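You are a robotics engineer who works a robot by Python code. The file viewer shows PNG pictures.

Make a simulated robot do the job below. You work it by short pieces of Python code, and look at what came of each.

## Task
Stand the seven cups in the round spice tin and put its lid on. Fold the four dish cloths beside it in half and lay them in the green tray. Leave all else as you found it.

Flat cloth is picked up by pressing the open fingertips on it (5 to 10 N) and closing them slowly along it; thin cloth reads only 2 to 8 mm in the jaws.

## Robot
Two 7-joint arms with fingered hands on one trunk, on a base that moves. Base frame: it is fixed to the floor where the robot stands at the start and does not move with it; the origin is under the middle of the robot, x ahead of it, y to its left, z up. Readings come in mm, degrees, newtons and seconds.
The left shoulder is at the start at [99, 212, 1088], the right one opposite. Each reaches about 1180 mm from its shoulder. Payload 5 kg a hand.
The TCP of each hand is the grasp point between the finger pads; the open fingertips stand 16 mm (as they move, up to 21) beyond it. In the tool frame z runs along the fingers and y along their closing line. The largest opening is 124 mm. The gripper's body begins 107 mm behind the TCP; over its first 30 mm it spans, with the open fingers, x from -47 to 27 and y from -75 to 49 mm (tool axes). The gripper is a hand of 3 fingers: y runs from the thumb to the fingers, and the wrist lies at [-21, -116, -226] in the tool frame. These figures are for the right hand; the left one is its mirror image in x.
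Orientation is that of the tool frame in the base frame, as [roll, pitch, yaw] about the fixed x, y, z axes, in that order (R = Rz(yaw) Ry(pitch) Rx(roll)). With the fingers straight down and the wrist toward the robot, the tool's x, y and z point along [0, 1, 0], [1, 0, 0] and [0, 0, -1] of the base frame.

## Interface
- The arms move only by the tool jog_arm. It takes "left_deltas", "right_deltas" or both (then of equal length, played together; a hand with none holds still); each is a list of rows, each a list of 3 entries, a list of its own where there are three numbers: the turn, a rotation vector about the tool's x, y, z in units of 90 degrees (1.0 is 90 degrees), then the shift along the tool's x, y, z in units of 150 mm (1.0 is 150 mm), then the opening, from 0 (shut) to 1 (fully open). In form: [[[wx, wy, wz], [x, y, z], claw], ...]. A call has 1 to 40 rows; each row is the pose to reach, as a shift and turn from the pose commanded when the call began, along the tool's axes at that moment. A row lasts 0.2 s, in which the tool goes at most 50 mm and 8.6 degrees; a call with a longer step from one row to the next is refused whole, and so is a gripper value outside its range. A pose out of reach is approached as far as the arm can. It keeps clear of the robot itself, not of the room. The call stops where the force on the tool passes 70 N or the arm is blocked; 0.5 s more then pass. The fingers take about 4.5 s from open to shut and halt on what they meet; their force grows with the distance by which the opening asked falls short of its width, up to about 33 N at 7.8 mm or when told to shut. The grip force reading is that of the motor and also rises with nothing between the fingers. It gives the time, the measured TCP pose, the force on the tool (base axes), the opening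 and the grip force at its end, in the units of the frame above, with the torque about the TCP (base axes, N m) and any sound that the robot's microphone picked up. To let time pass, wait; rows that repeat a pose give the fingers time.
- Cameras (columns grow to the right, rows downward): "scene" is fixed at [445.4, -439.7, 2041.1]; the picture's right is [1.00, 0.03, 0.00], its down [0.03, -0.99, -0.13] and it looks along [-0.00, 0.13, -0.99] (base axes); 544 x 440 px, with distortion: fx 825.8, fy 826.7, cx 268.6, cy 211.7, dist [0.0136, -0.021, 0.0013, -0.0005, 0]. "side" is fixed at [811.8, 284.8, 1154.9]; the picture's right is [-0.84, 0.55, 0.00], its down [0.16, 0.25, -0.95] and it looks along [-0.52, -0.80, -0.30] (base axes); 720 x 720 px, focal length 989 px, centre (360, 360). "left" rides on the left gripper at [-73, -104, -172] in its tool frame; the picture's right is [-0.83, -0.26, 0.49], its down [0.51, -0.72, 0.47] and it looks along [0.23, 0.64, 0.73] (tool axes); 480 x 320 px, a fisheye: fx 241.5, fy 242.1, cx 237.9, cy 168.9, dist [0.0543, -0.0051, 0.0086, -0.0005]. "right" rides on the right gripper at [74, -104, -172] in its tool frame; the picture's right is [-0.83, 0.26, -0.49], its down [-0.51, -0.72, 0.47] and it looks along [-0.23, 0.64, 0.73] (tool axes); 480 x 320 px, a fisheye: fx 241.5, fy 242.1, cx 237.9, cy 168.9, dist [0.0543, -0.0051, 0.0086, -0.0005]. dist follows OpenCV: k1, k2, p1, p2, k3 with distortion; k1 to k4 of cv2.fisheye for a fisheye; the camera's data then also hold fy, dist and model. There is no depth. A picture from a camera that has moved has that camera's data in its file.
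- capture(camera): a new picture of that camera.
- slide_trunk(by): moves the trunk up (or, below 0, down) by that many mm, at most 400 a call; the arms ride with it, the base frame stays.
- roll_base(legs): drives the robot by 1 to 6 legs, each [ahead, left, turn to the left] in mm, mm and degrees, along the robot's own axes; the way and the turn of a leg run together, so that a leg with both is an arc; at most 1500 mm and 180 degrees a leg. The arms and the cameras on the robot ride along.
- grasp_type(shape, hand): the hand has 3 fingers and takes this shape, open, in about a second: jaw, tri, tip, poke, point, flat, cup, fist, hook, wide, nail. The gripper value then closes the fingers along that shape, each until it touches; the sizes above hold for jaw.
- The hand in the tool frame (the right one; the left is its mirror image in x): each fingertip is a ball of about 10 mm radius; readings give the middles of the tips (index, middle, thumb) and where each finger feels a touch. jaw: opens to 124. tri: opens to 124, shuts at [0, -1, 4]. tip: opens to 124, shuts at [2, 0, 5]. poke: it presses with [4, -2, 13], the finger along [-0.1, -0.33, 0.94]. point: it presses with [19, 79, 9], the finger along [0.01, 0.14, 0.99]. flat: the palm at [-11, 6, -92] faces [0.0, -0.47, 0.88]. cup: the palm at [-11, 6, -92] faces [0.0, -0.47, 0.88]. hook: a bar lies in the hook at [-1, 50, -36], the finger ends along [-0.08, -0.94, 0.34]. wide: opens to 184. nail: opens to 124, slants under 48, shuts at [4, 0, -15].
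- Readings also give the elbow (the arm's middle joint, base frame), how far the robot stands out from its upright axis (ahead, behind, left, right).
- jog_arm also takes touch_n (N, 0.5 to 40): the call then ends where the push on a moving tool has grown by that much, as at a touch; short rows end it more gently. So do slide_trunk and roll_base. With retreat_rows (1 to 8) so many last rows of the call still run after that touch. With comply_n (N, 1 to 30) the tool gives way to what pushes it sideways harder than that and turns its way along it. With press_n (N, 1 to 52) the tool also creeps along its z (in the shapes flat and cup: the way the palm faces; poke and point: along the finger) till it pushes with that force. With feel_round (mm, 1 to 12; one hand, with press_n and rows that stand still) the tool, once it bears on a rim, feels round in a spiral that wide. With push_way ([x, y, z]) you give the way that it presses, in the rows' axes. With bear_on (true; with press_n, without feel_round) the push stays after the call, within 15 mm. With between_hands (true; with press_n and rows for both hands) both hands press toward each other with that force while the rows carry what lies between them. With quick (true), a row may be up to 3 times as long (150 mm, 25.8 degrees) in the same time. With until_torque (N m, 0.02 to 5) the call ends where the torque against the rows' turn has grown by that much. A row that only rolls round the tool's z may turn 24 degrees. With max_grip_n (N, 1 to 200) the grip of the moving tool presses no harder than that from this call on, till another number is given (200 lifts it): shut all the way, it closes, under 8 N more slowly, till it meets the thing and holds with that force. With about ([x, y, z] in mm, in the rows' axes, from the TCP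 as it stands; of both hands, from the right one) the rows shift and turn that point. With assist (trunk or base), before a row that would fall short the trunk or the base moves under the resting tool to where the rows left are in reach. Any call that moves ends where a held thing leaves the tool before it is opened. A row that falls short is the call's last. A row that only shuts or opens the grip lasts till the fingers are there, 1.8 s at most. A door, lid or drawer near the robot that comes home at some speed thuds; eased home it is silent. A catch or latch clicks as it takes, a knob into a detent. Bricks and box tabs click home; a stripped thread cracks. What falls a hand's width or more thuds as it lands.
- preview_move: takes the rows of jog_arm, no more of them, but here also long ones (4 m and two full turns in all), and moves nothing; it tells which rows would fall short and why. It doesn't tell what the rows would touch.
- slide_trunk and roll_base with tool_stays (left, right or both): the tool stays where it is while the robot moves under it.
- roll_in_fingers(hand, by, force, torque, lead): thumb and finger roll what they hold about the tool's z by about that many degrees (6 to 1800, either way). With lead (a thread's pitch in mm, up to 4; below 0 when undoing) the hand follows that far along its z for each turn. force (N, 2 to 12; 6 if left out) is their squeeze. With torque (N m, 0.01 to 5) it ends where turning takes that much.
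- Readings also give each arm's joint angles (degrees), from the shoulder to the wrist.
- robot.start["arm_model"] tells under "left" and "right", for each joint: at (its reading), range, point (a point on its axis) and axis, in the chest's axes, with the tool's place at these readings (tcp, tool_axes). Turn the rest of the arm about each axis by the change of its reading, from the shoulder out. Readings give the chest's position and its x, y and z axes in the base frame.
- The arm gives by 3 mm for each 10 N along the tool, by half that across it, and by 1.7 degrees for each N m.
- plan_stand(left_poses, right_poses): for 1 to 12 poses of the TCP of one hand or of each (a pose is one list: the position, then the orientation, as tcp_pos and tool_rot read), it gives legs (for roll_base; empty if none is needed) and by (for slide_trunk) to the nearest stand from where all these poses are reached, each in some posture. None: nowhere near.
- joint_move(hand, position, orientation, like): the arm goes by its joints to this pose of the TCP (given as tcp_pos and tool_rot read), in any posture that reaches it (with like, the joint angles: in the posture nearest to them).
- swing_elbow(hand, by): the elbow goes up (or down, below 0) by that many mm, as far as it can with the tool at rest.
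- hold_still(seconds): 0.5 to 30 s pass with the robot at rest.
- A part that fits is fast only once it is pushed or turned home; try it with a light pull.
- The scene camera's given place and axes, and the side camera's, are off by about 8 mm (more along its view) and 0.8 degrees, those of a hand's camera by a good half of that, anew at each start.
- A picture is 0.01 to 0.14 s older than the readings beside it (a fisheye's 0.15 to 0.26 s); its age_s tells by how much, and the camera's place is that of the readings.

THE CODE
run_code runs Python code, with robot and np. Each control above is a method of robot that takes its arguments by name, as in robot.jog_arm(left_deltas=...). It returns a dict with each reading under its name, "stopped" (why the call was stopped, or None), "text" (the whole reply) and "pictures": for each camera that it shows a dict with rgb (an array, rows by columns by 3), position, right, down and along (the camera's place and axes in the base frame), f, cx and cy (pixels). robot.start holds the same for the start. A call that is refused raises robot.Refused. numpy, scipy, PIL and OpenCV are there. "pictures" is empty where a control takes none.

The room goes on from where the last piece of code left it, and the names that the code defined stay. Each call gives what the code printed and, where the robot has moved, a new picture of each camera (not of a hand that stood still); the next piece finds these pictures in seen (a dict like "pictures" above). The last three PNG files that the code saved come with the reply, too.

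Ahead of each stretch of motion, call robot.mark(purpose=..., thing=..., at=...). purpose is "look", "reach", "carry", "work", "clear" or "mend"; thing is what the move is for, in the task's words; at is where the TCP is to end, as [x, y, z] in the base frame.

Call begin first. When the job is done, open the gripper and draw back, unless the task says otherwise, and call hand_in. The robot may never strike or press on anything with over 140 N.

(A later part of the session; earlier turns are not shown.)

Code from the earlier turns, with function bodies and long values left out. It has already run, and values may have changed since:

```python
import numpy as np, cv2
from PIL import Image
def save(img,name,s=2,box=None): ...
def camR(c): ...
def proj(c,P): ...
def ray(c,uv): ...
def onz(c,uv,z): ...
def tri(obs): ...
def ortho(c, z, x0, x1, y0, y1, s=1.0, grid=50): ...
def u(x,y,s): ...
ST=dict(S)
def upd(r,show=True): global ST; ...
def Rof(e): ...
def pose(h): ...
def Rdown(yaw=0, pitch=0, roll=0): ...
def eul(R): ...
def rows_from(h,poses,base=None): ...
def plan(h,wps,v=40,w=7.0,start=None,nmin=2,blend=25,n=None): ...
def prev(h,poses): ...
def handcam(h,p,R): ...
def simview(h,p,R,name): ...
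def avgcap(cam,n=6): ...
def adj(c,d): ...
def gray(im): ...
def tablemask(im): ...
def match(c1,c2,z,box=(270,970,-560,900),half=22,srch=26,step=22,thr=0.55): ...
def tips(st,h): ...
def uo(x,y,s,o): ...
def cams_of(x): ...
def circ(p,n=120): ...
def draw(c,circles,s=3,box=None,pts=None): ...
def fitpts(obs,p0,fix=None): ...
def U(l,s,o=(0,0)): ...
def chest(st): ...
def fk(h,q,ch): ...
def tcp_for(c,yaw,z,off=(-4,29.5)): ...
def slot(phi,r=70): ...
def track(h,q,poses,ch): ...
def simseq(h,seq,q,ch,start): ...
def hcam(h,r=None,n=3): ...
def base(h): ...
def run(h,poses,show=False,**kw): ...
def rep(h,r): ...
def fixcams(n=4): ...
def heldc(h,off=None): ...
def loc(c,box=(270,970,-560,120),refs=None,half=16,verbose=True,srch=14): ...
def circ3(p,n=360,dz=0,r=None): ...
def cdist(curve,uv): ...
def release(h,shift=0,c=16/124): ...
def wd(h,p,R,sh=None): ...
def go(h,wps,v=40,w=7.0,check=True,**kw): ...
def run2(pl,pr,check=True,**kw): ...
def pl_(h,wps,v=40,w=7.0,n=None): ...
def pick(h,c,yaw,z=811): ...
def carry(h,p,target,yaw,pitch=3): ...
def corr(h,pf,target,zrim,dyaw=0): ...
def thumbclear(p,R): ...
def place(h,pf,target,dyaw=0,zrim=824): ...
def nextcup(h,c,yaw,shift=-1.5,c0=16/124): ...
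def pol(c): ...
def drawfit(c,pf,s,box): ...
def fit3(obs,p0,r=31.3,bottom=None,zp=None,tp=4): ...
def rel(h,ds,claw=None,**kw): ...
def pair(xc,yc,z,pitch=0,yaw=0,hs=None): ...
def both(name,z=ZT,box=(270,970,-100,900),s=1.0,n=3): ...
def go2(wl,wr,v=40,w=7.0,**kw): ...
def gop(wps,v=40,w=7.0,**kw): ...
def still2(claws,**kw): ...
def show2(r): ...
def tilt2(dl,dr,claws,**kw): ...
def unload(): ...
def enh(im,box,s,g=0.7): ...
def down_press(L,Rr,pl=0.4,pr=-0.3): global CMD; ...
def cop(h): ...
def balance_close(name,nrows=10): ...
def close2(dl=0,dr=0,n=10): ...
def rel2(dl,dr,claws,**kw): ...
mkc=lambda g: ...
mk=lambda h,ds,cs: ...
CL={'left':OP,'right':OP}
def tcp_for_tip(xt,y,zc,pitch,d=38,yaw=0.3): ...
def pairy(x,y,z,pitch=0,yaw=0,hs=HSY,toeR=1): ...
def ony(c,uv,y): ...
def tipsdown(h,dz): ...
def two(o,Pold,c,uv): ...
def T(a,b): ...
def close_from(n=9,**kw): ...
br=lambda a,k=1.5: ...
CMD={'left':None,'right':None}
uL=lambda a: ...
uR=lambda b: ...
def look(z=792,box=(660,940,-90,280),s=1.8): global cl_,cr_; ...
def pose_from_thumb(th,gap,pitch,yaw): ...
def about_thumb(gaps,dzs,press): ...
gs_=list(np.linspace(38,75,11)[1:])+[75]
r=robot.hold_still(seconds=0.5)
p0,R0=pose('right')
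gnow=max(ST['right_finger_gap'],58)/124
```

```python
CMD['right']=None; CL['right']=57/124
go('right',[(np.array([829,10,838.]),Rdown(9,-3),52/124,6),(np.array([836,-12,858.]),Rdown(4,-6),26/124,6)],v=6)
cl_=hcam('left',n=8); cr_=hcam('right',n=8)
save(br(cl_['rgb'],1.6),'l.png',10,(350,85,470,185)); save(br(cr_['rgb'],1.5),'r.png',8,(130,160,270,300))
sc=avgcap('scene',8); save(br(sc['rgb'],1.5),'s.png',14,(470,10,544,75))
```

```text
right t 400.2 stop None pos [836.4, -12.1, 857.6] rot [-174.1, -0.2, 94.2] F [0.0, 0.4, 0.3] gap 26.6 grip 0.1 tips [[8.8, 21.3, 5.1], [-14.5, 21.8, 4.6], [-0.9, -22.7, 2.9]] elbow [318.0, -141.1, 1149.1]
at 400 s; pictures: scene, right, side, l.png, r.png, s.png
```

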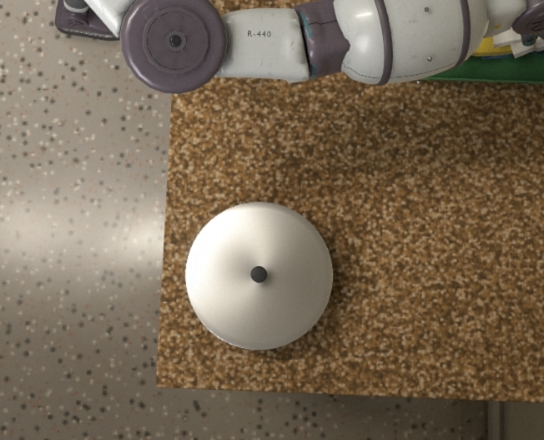

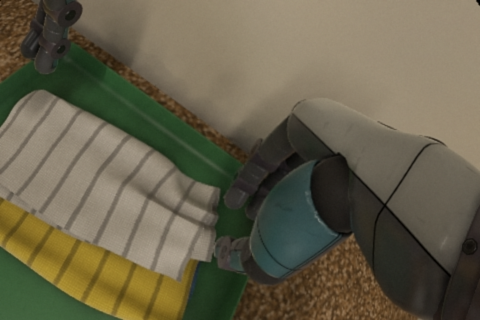

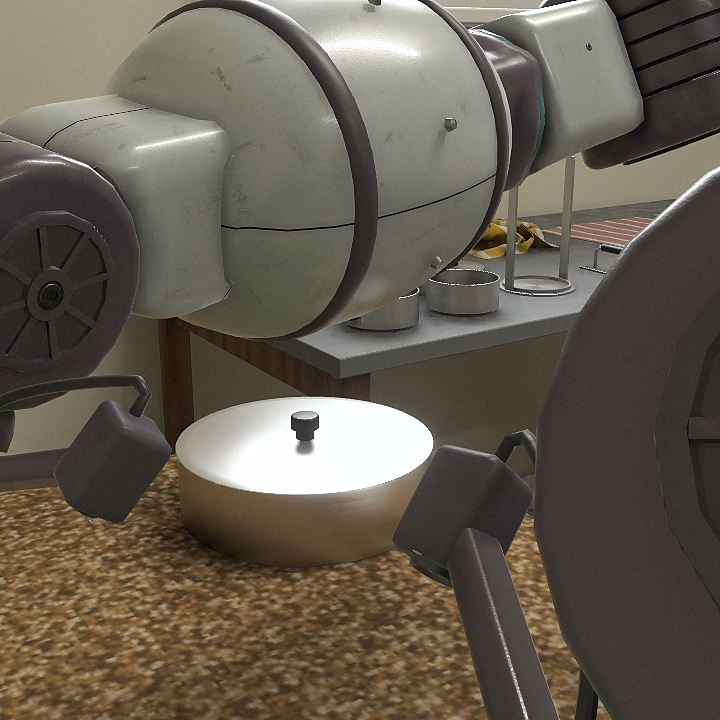

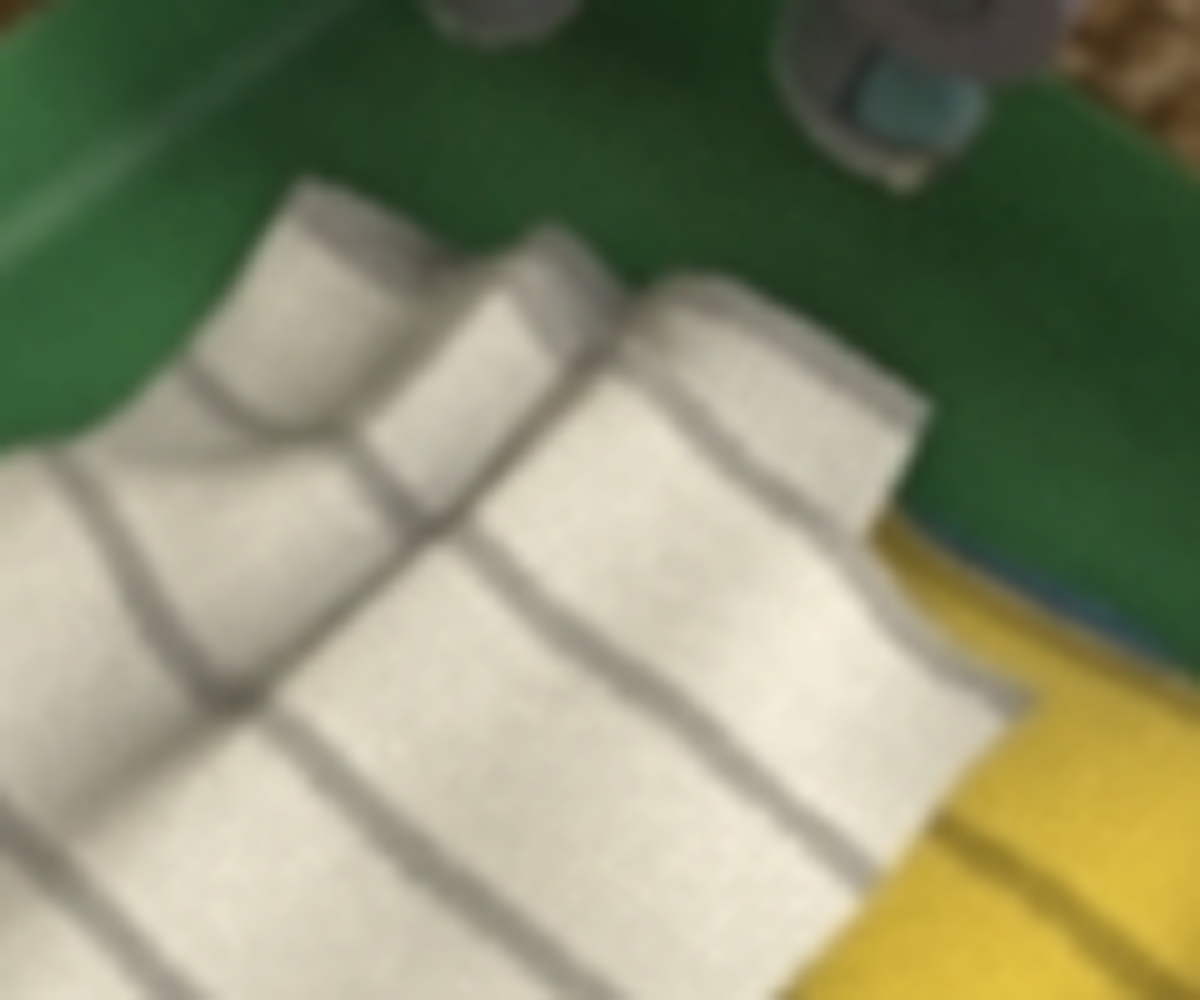

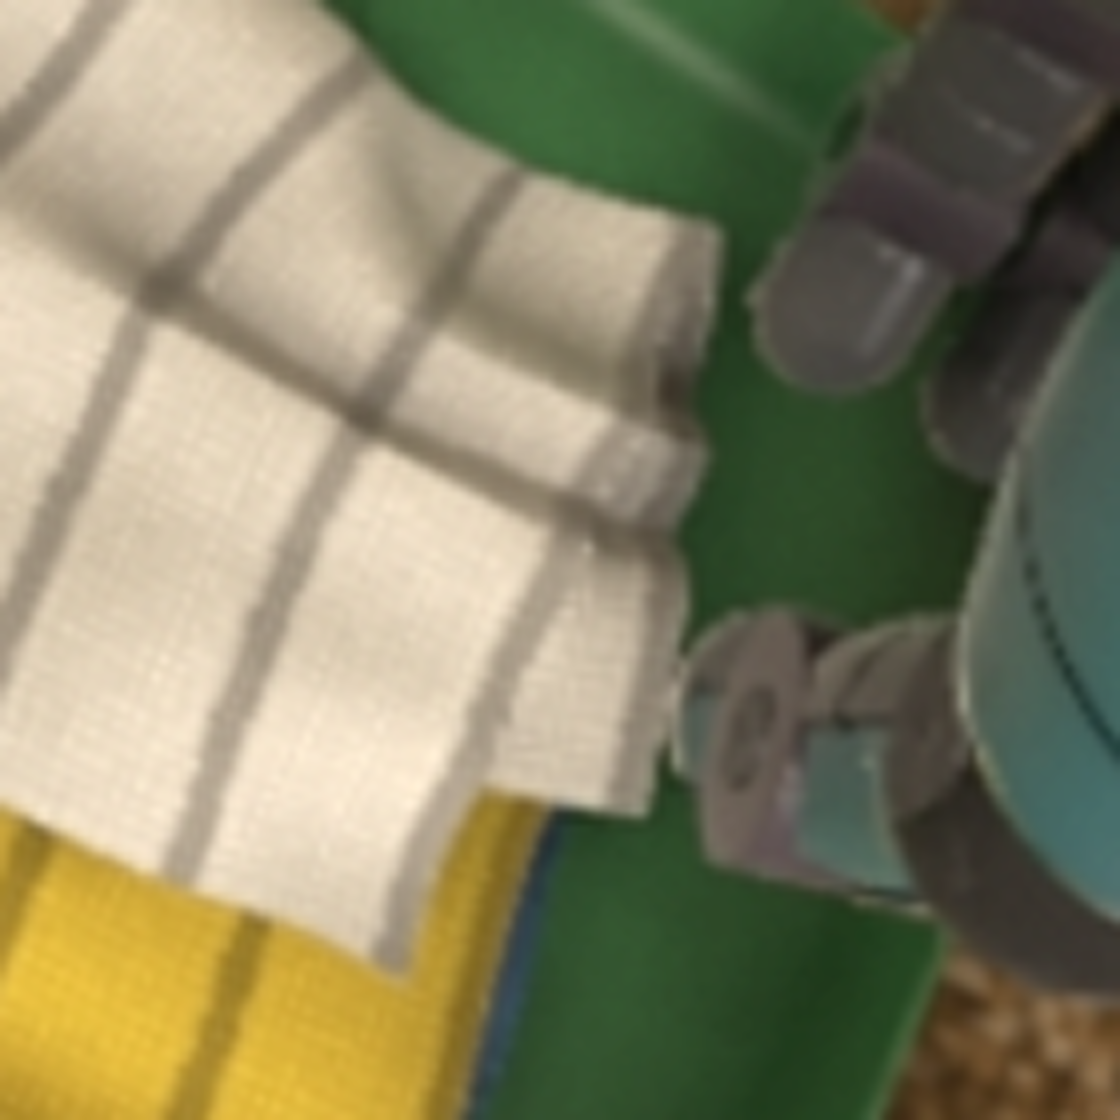

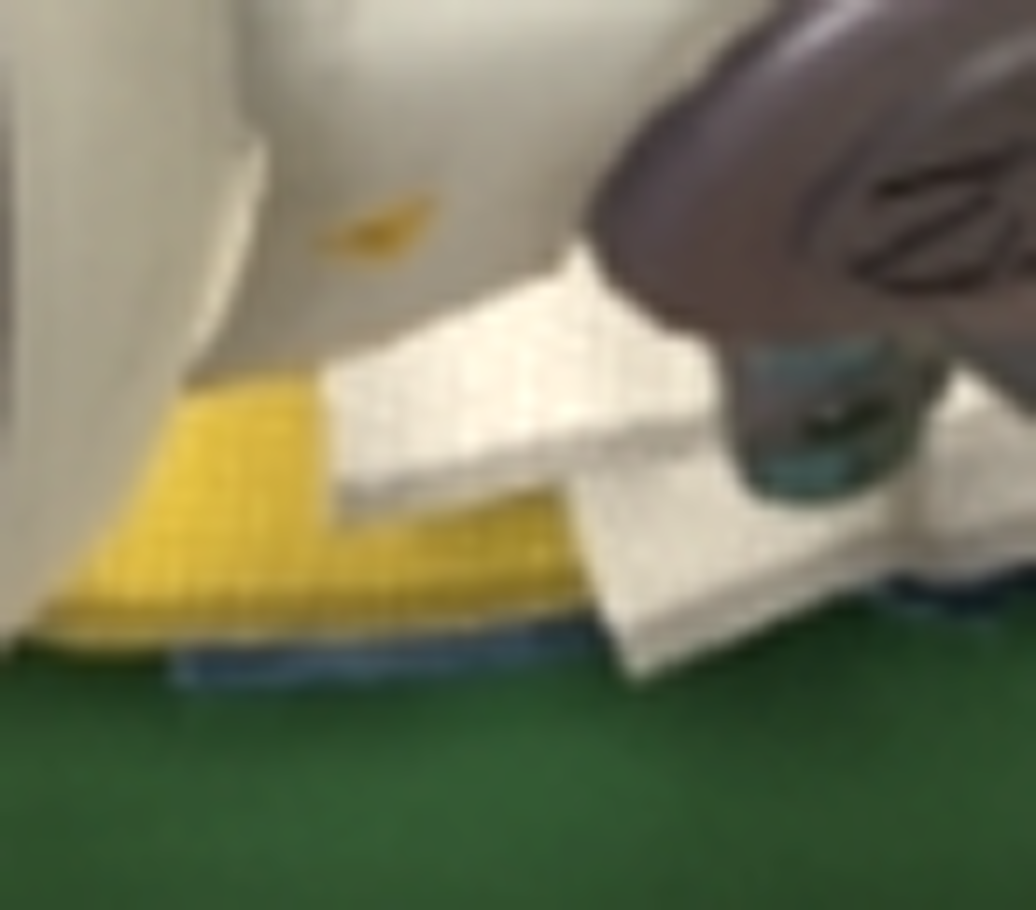

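```python
def samp(c,P):
    uv=proj(c,P.reshape(-1,3)).astype(np.float32).reshape(P.shape[:-1]+(2,))
    g=c['rgb'].astype(np.float32).mean(2)
    return cv2.remap(g,uv[...,0],uv[...,1],cv2.INTER_CUBIC,borderMode=cv2.BORDER_CONSTANT,borderValue=0)
def sweep(cA,cB,xs,y0,y1,zs,off=np.zeros(3)):
    ys=np.arange(y0,y1,0.5); out=np.zeros((len(zs),len(xs)))
    for i,z in enumerate(zs):
        X_,Y_=np.meshgrid(xs,ys); P=np.stack([X_,Y_,np.full_like(X_,z)],-1).astype(float)
        a=samp(cA,P); b=samp(cB,P+off)
        from scipy.ndimage import gaussian_filter1d as gf
        a=a-gf(a,14,axis=0); b=b-gf(b,14,axis=0)
        out[i]=(a*b).sum(0)/np.sqrt((a*a).sum(0)*(b*b).sum(0)+1e-6)
    return out
print(cl_['position'],cr_['position'])
zs=np.arange(775,830,1.0)
for oy in (8,10,12):
    s=sweep(cl_,cr_,np.array([728.,732,736,740]),20,130,zs,np.array([0,oy,0])); print(oy,zs[s.argmax(0)],s.max(0).round(2))
Image.fromarray(np.concatenate([ortho(cl_,792,660,940,-90,280,1.8,50),ortho(cr_,792,660,940,-90,280,1.8,50)],1)).save('b.png')
```

```text
[ 706.4  138.  1042. ] [ 751.3   52.9 1035.4]
8 [803. 802. 800. 799.] [0.9 0.9 0.9 1. ]
10 [798. 797. 795. 794.] [0.9 0.9 0.9 0.9]
12 [793. 792. 791. 789.] [0.9 0.9 0.9 0.9]
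at 400 s; pictures: b.png
```

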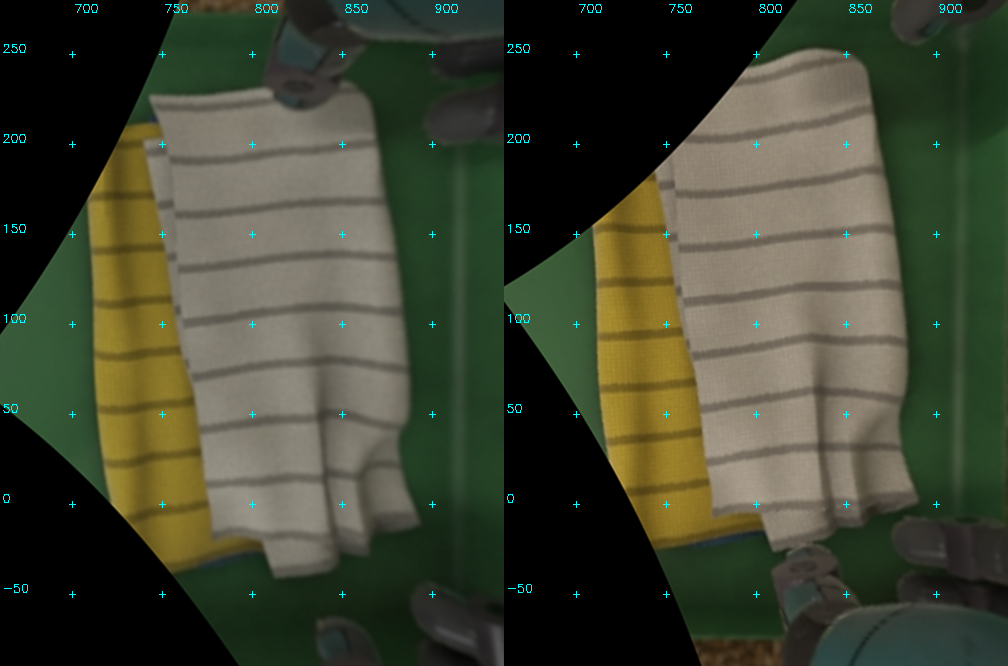

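```python
np.set_printoptions(linewidth=200)
xs=np.arange(770,892,6.); zs=np.arange(778,826,1.0); off=np.array([-2,12.5,0])
print('x   ',xs.astype(int))
for yc in (192,163,133,104,75,46,15):
    s=sweep(cl_,cr_,xs,yc-17,yc+17,zs,off); print(yc,zs[s.argmax(0)].astype(int)*(s.max(0)>0.6))
```

```text
x    [770 776 782 788 794 800 806 812 818 824 830 836 842 848 854 860 866 872 878 884 890]
192 [820   0 790 790 790 791 791 792 793 795 796 797 799 803 805 806 803 793 783 788 789]
163 [789 788 788 787 788 788 788 789 789 790 790 791 793 796 801 804 811 798 787   0   0]
133 [789 789 788 787 787 787 787 788 788 789 789 790 790 791 793 798 800 799 799 803 796]
104 [790 790 789 788 787 787 787 788 789 790 790 790 789 789 790 793 797 798 796 794   0]
75 [790 789 789 789 788 788 788 788 791 793 794 793 790 788 788 790 796 799 798 796   0]
46 [790 790 791 791 791 791 792 792 794 797 799 797 792 791 793 797 798 800 800 790   0]
15 [789 792 793 795 798 800 800 800 801 803 805 800 797 801 800 795 789 787 785 784 785]
at 400 s; pictures: none, as the robot has not moved
```

```python
robot.mark(purpose='mend',thing='white dish cloth',at=[803,-24,806])
gq=13/124
p,R=pose_from_thumb([812.5,-23.5,801],13,26,-4); print(p)
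go('right',[(p+[4,2,22],Rdown(-2,18),gq,10),(p+[0,0,3],R,gq,6)],v=9,w=6)
cl_=hcam('left',n=6); cr_=hcam('right',n=6)
p0,R0=pose('right'); th=p0+R0.apply(ST['right_fingertips'][2]); print('thumb',th)
pts=[[th[0],th[1],z] for z in (785,788)]
Image.fromarray(br(draw(cr_,[],7,(150,170,300,310),pts),1.4)).save('r.png')
save(br(cl_['rgb'],1.6),'l.png',8,(350,85,480,195))
sc=avgcap('scene',8); save(br(sc['rgb'],1.5),'s.png',14,(470,10,544,75))
```

```text
[825.7 -24.4 811.6]
right t 402.7 stop None pos [825.1, -24.8, 814.4] rot [154.2, 0.1, 86.2] F [0.2, 0.5, -0.6] gap 12.6 grip 0.2 tips [[8.3, 16.3, 5.3], [-14.6, 16.5, 5.7], [-0.7, -18.5, 3.3]] elbow [209.0, -162.8, 1058.9]
thumb [809.9 -24.5 803.4]
at 403 s; pictures: scene, right, side, r.png, l.png, s.png
```

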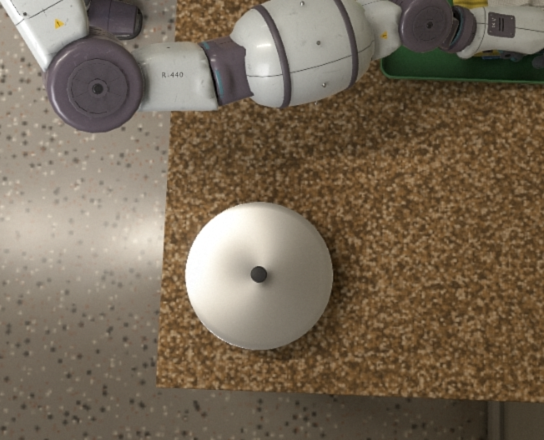

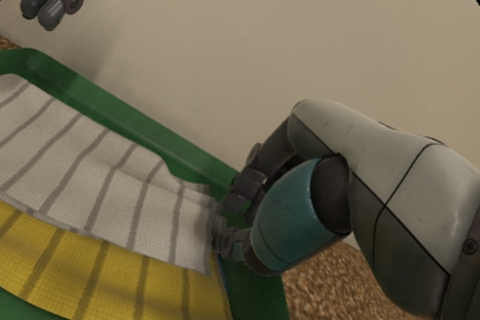

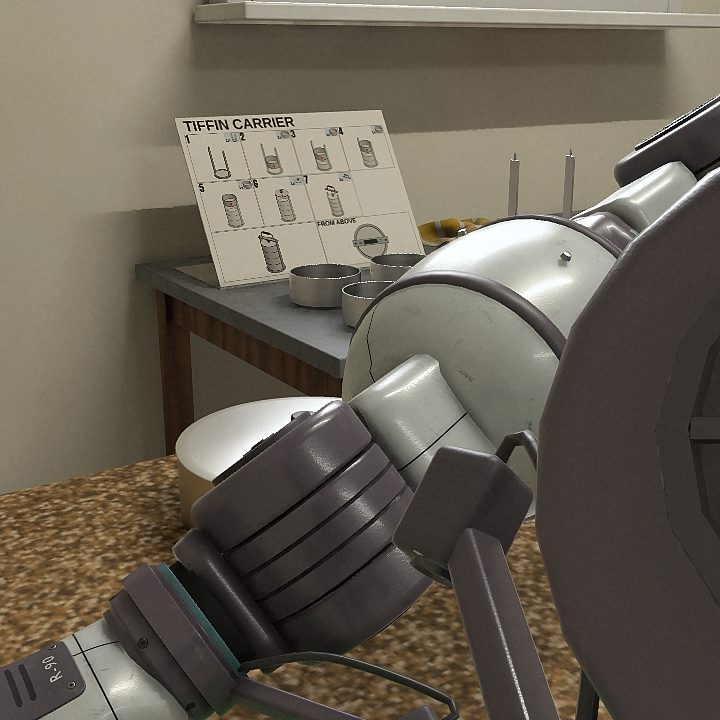

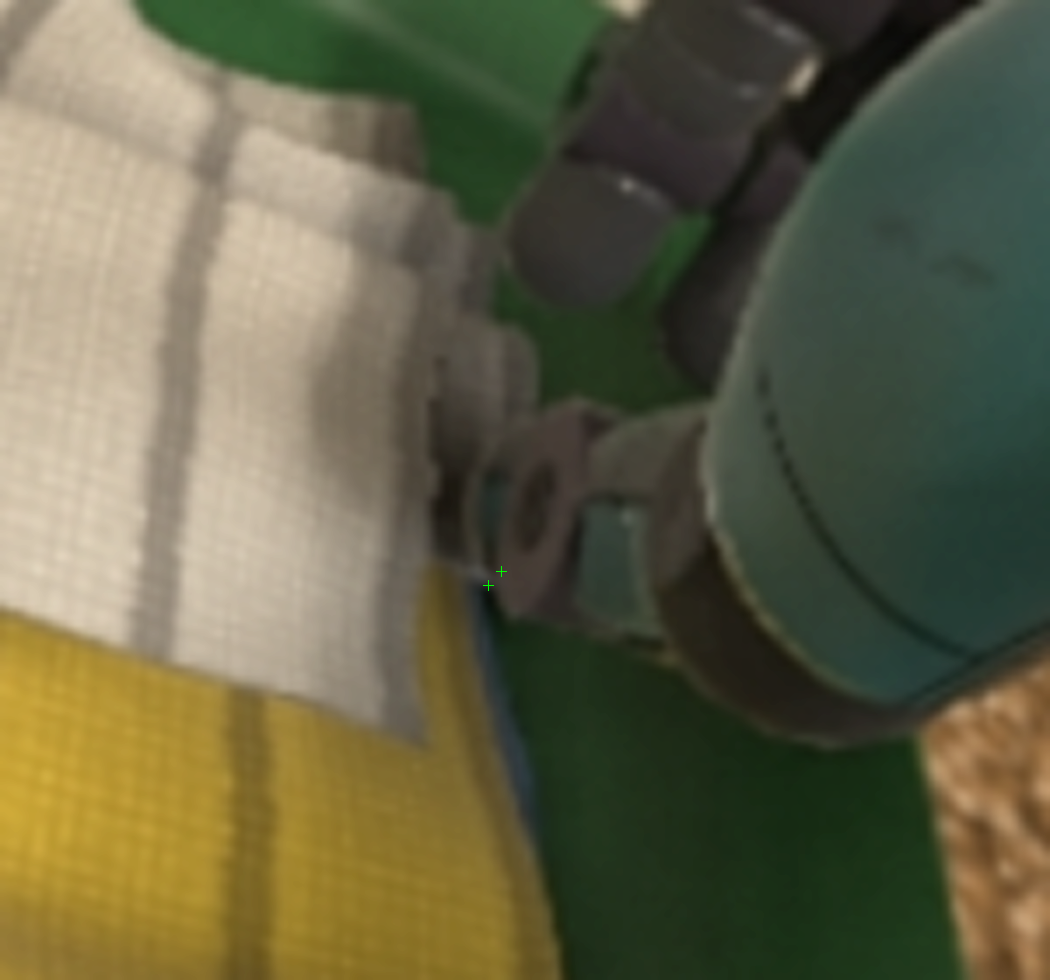

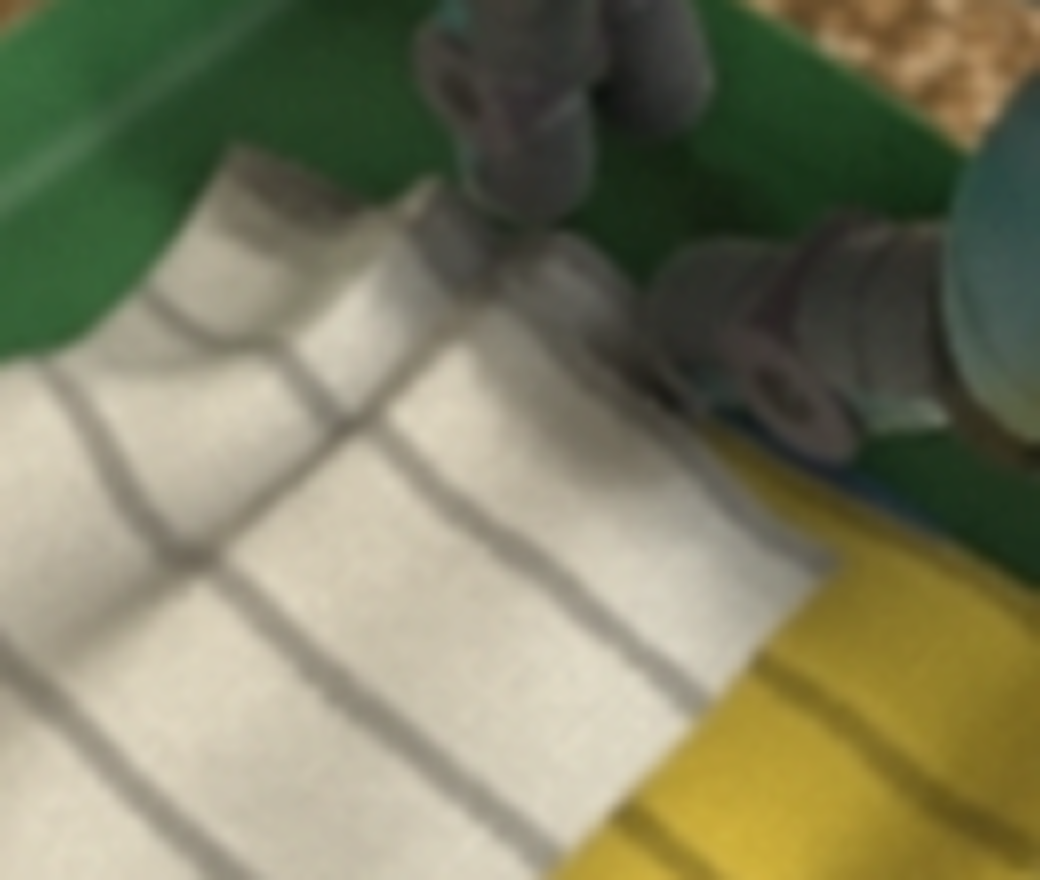

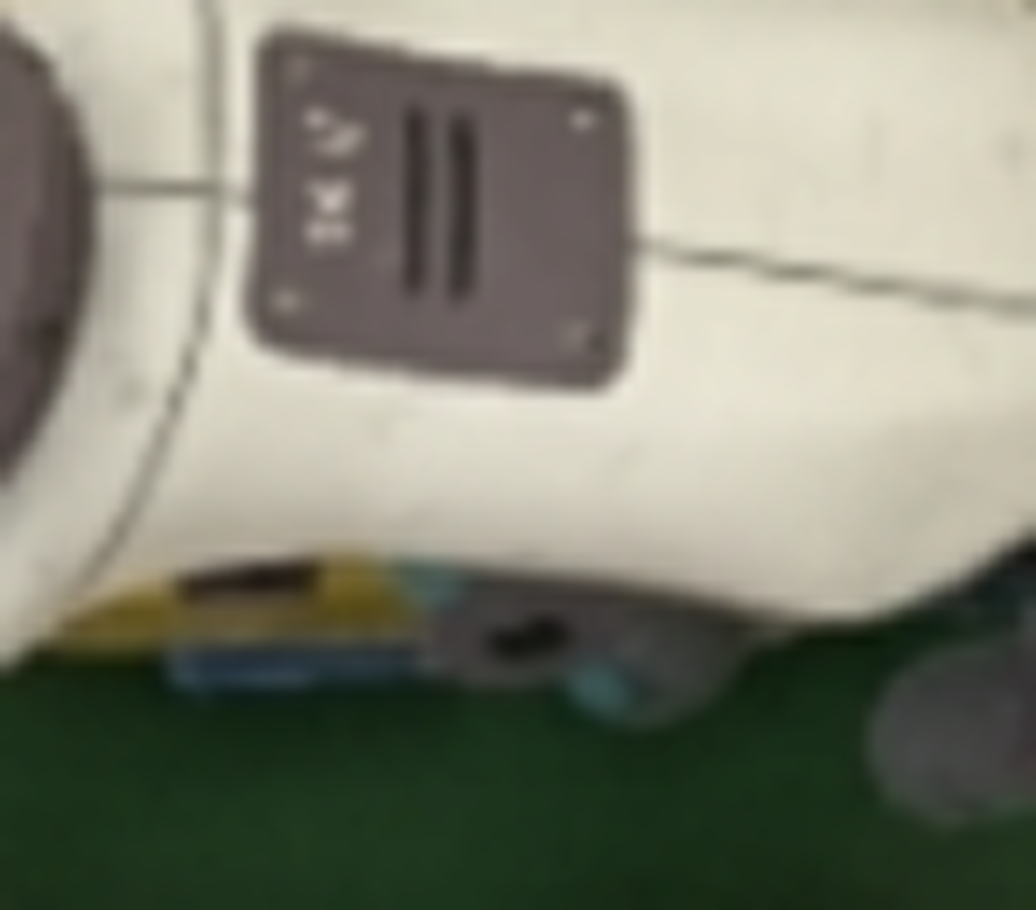

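```python
look()
print(ST['right_tcp_pos'],ST['right_tool_rot'],ST['right_contact_force'],ST['right_fingertips'])
```

```text
[825.1, -24.8, 814.4] [154.2, 0.1, 86.2] [0.2, 0.5, -0.6] [[8.3, 16.3, 5.3], [-14.6, 16.5, 5.7], [-0.7, -18.5, 3.3]]
at 403 s; pictures: l.png, b.png, s.png
```

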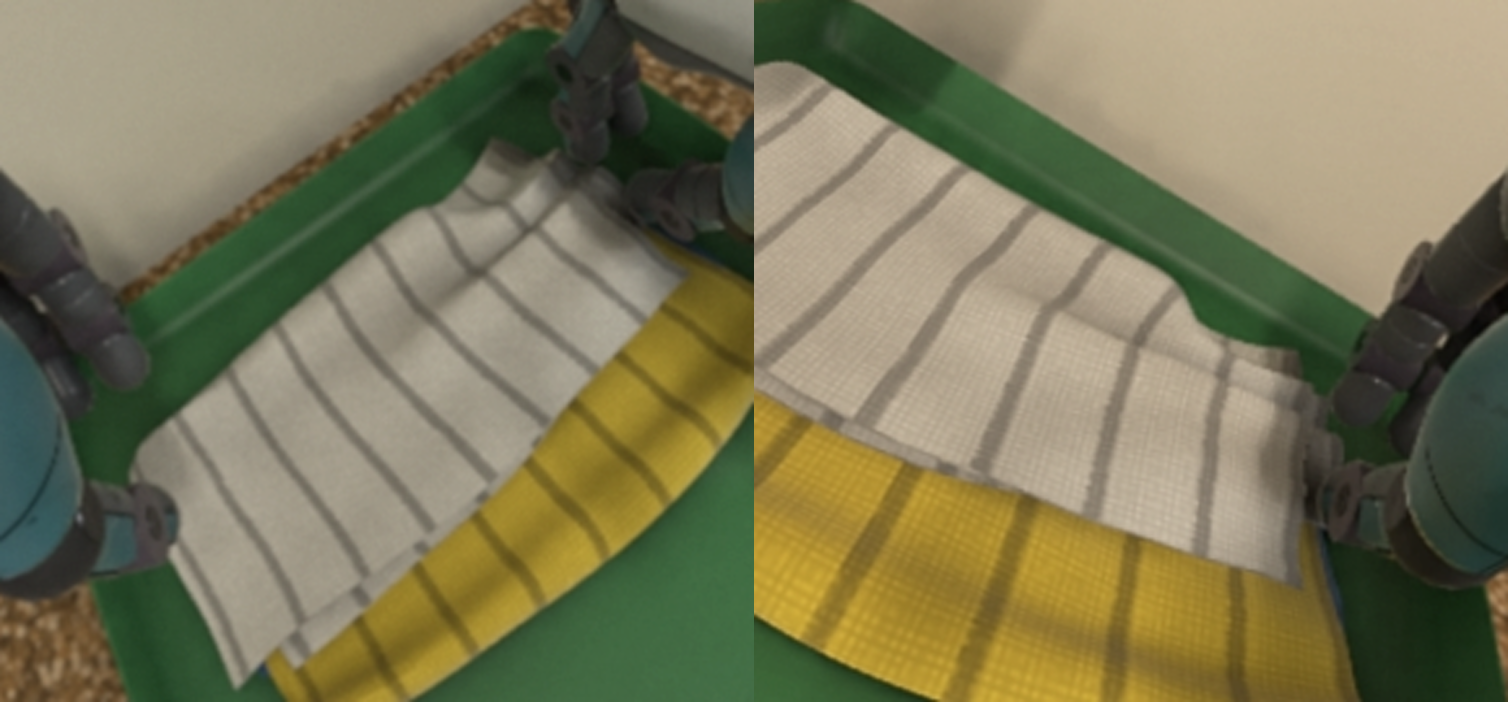

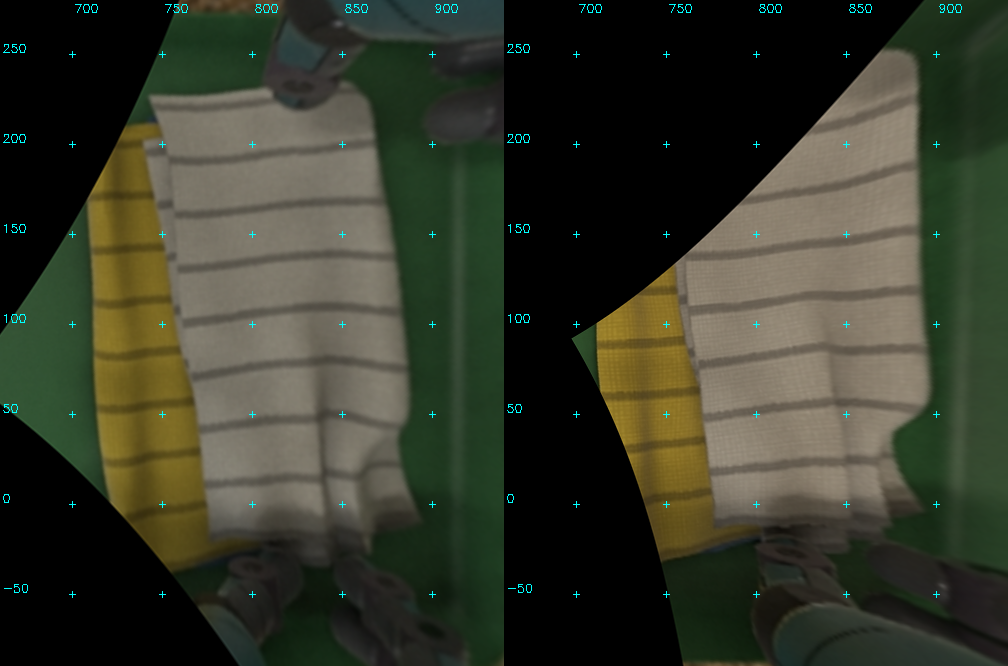

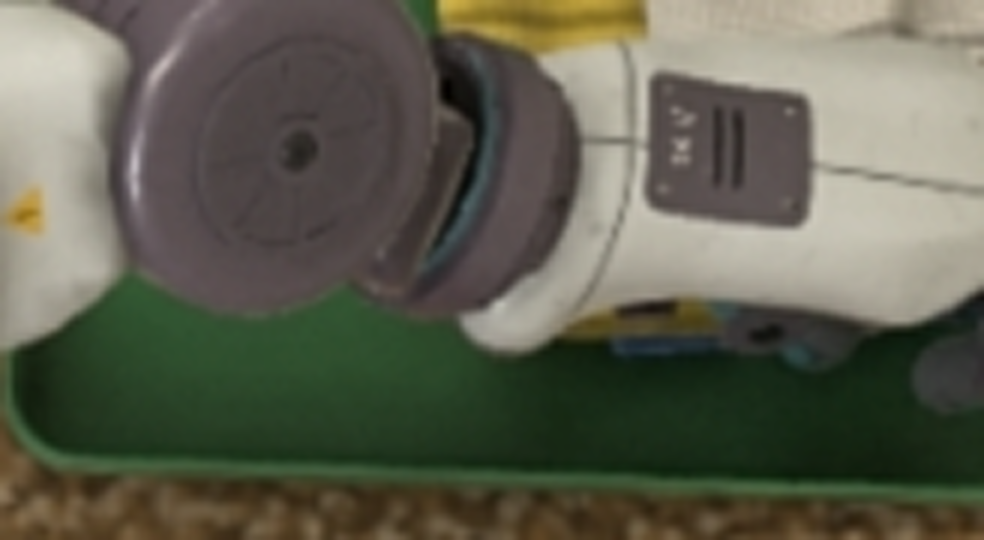

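```python
p,R=base('right')
robot.mark(purpose='mend',thing='white dish cloth',at=[808,-24,806])
r=go('right',[(p+[4,0.5,-7],R,gq)],v=8)
r=run('right',[(*pose('right'),gq)]*4,press_n=3)
print(cop('right'))
look()
```

```text
right t 404.0 stop None pos [828.9, -23.3, 810.0] rot [154.3, 0.1, 86.2] F [-1.0, 0.1, 4.3] gap 12.4 grip 0.1 tips [[8.3, 16.3, 5.3], [-14.6, 16.5, 5.7], [-0.3, -16.2, 3.3]] elbow [211.9, -158.9, 1056.0]
right t 405.0 stop None pos [828.9, -23.0, 811.2] rot [154.2, 0.1, 86.1] F [0.3, 0.2, 3.5] gap 12.3 grip 0.1 tips [[8.3, 16.3, 5.3], [-14.6, 16.5, 5.7], [0.4, -16.8, 4.2]] elbow [211.9, -158.9, 1056.0]
    left_mean force : [0.0, -0.18, 0.26]
    right_mean force : [0.47, 0.27, 2.77]
(np.float64(14.511407699717923), np.float64(3.0271100121821783))
at 405 s; pictures: scene, right, side, l.png, b.png, s.png
```

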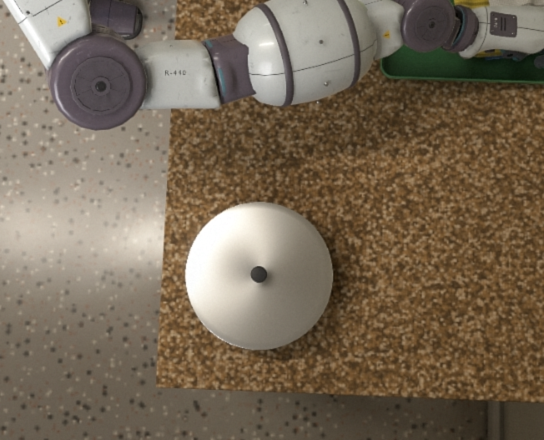

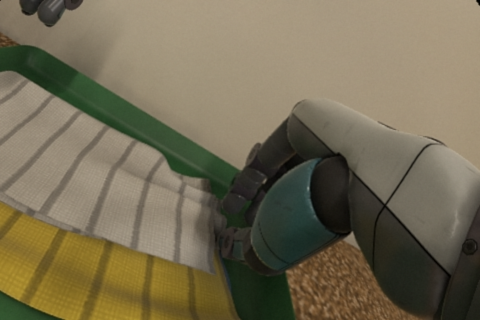

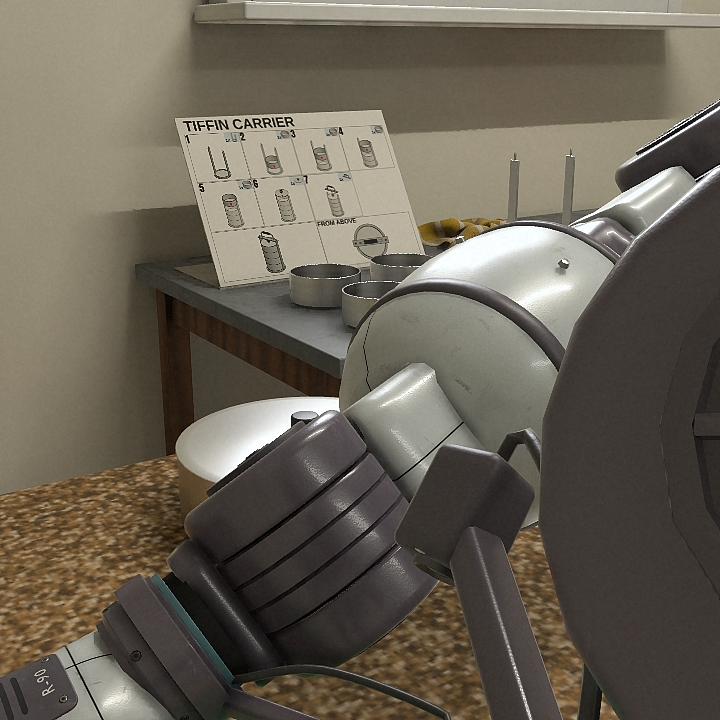

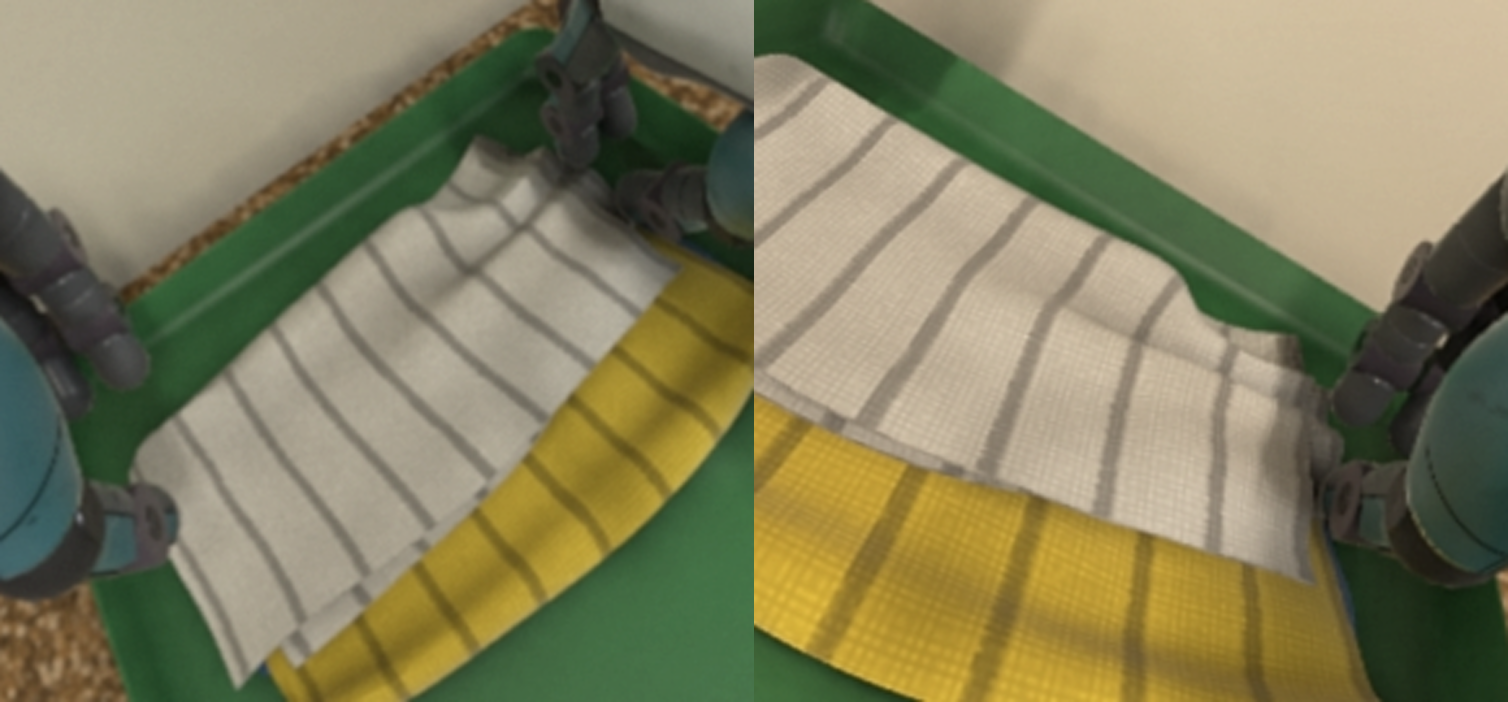

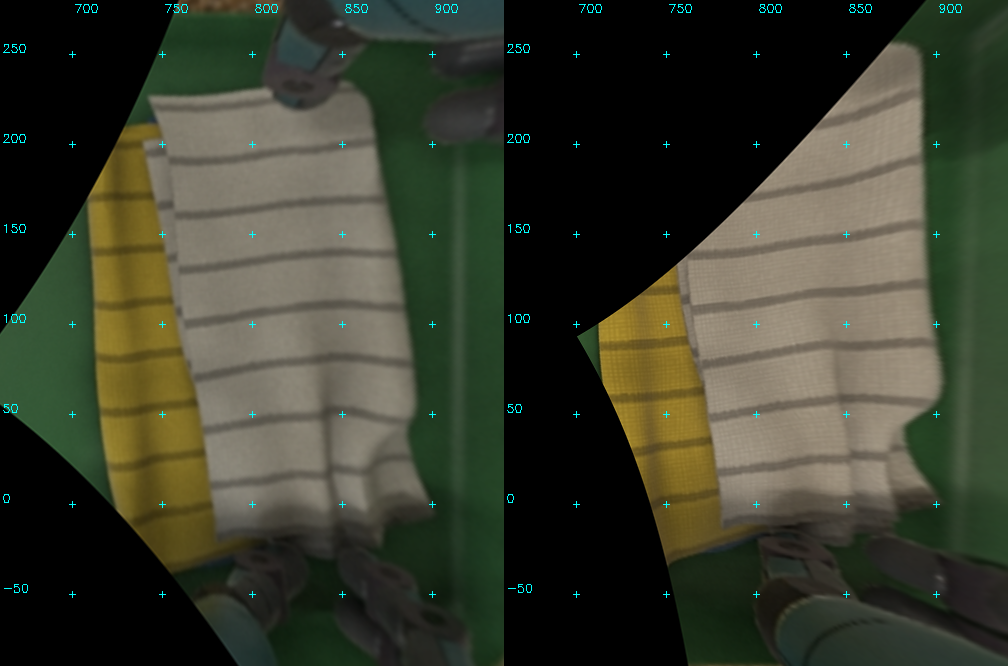

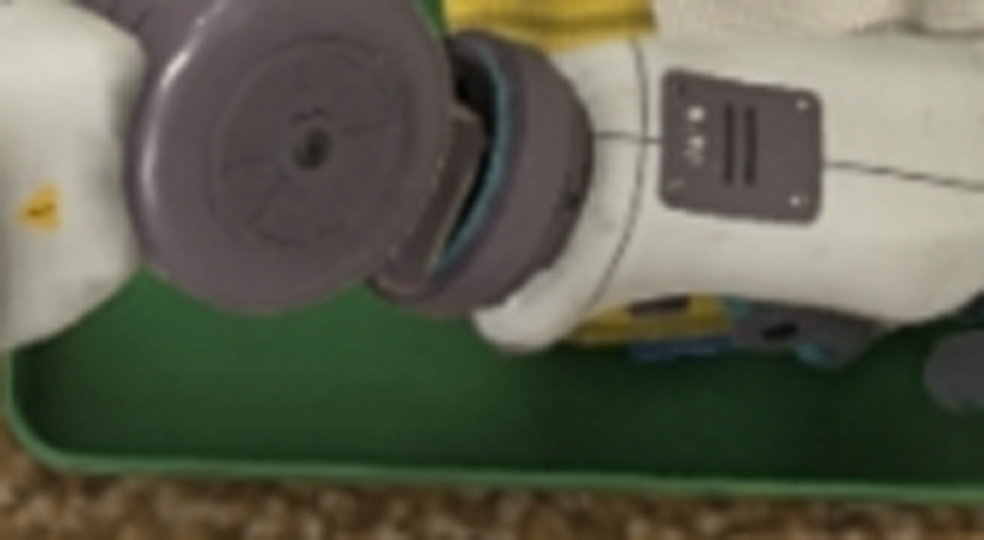

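```python
A=cv2.resize(br(cl_['rgb'][70:200,340:480],1.7),None,fx=7,fy=7,interpolation=cv2.INTER_CUBIC); Image.fromarray(A).save('a.png')
B=cv2.resize(br(cr_['rgb'][150:300,130:290],1.7),None,fx=6,fy=6,interpolation=cv2.INTER_CUBIC); Image.fromarray(B).save('b.png')
```

```text
at 405 s; pictures: a.png, b.png
```

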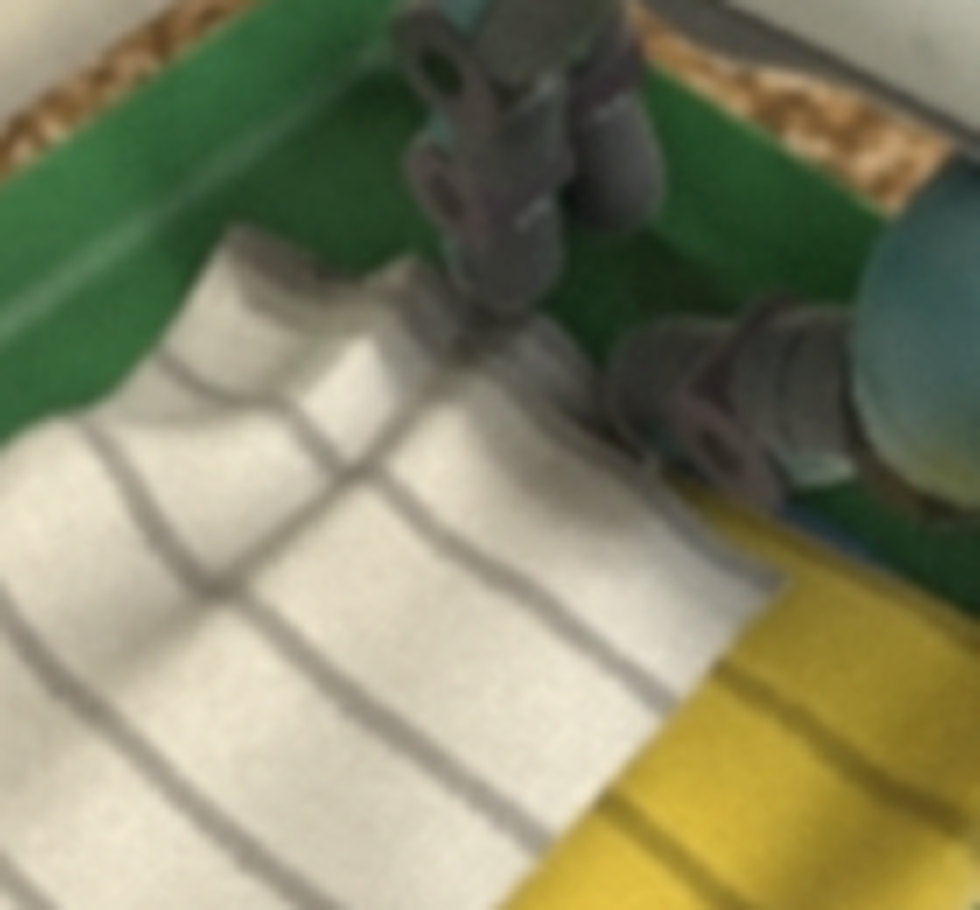

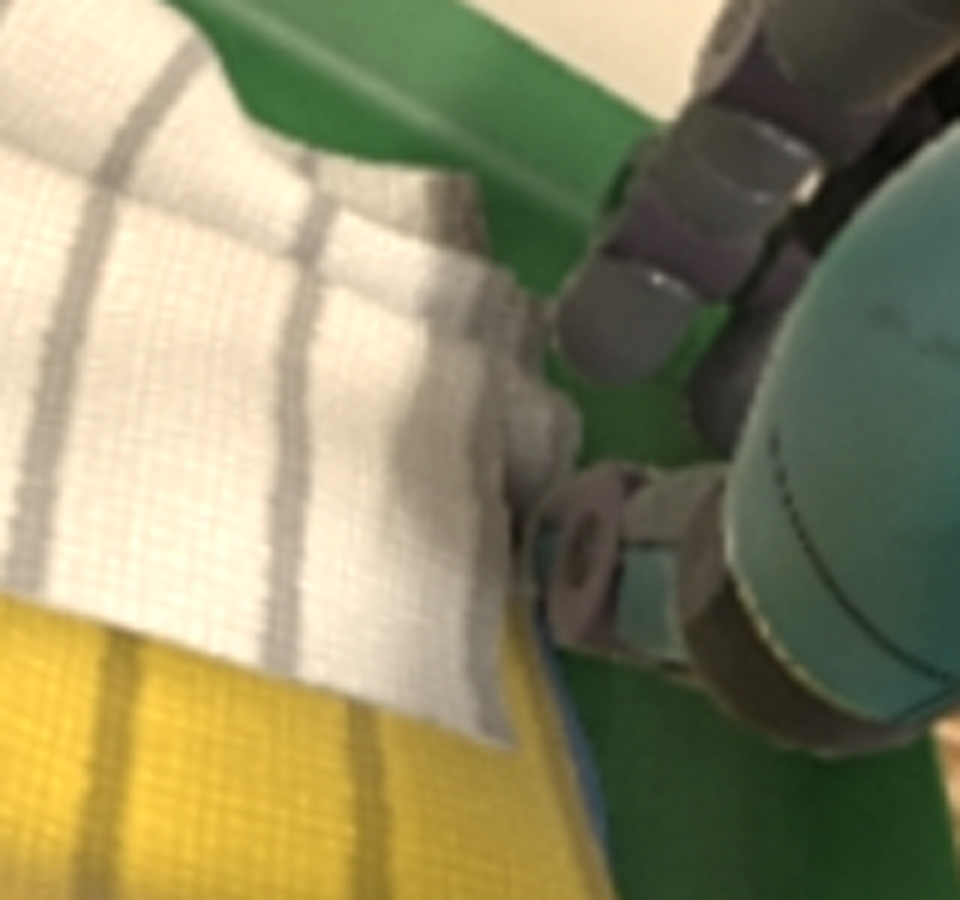

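```python
p,R=pose('right')
ps=[(p+[-2.0*i,-0.3*i,0],R,gq) for i in range(1,9)]
r=run('right',ps,press_n=1.8)
look()
A=cv2.resize(br(cl_['rgb'][70:200,340:480],1.7),None,fx=7,fy=7,interpolation=cv2.INTER_CUBIC); Image.fromarray(A).save('a.png')
```

```text
right t 407.1 stop None pos [814.5, -25.7, 811.1] rot [154.1, 0.1, 86.1] F [1.2, 1.1, 5.1] gap 12.4 grip 0.1 tips [[8.3, 16.3, 5.3], [-14.6, 16.5, 5.7], [0.4, -16.8, 4.2]] elbow [199.2, -166.1, 1056.1]
at 407 s; pictures: scene, right, side, b.png, s.png, a.png
```

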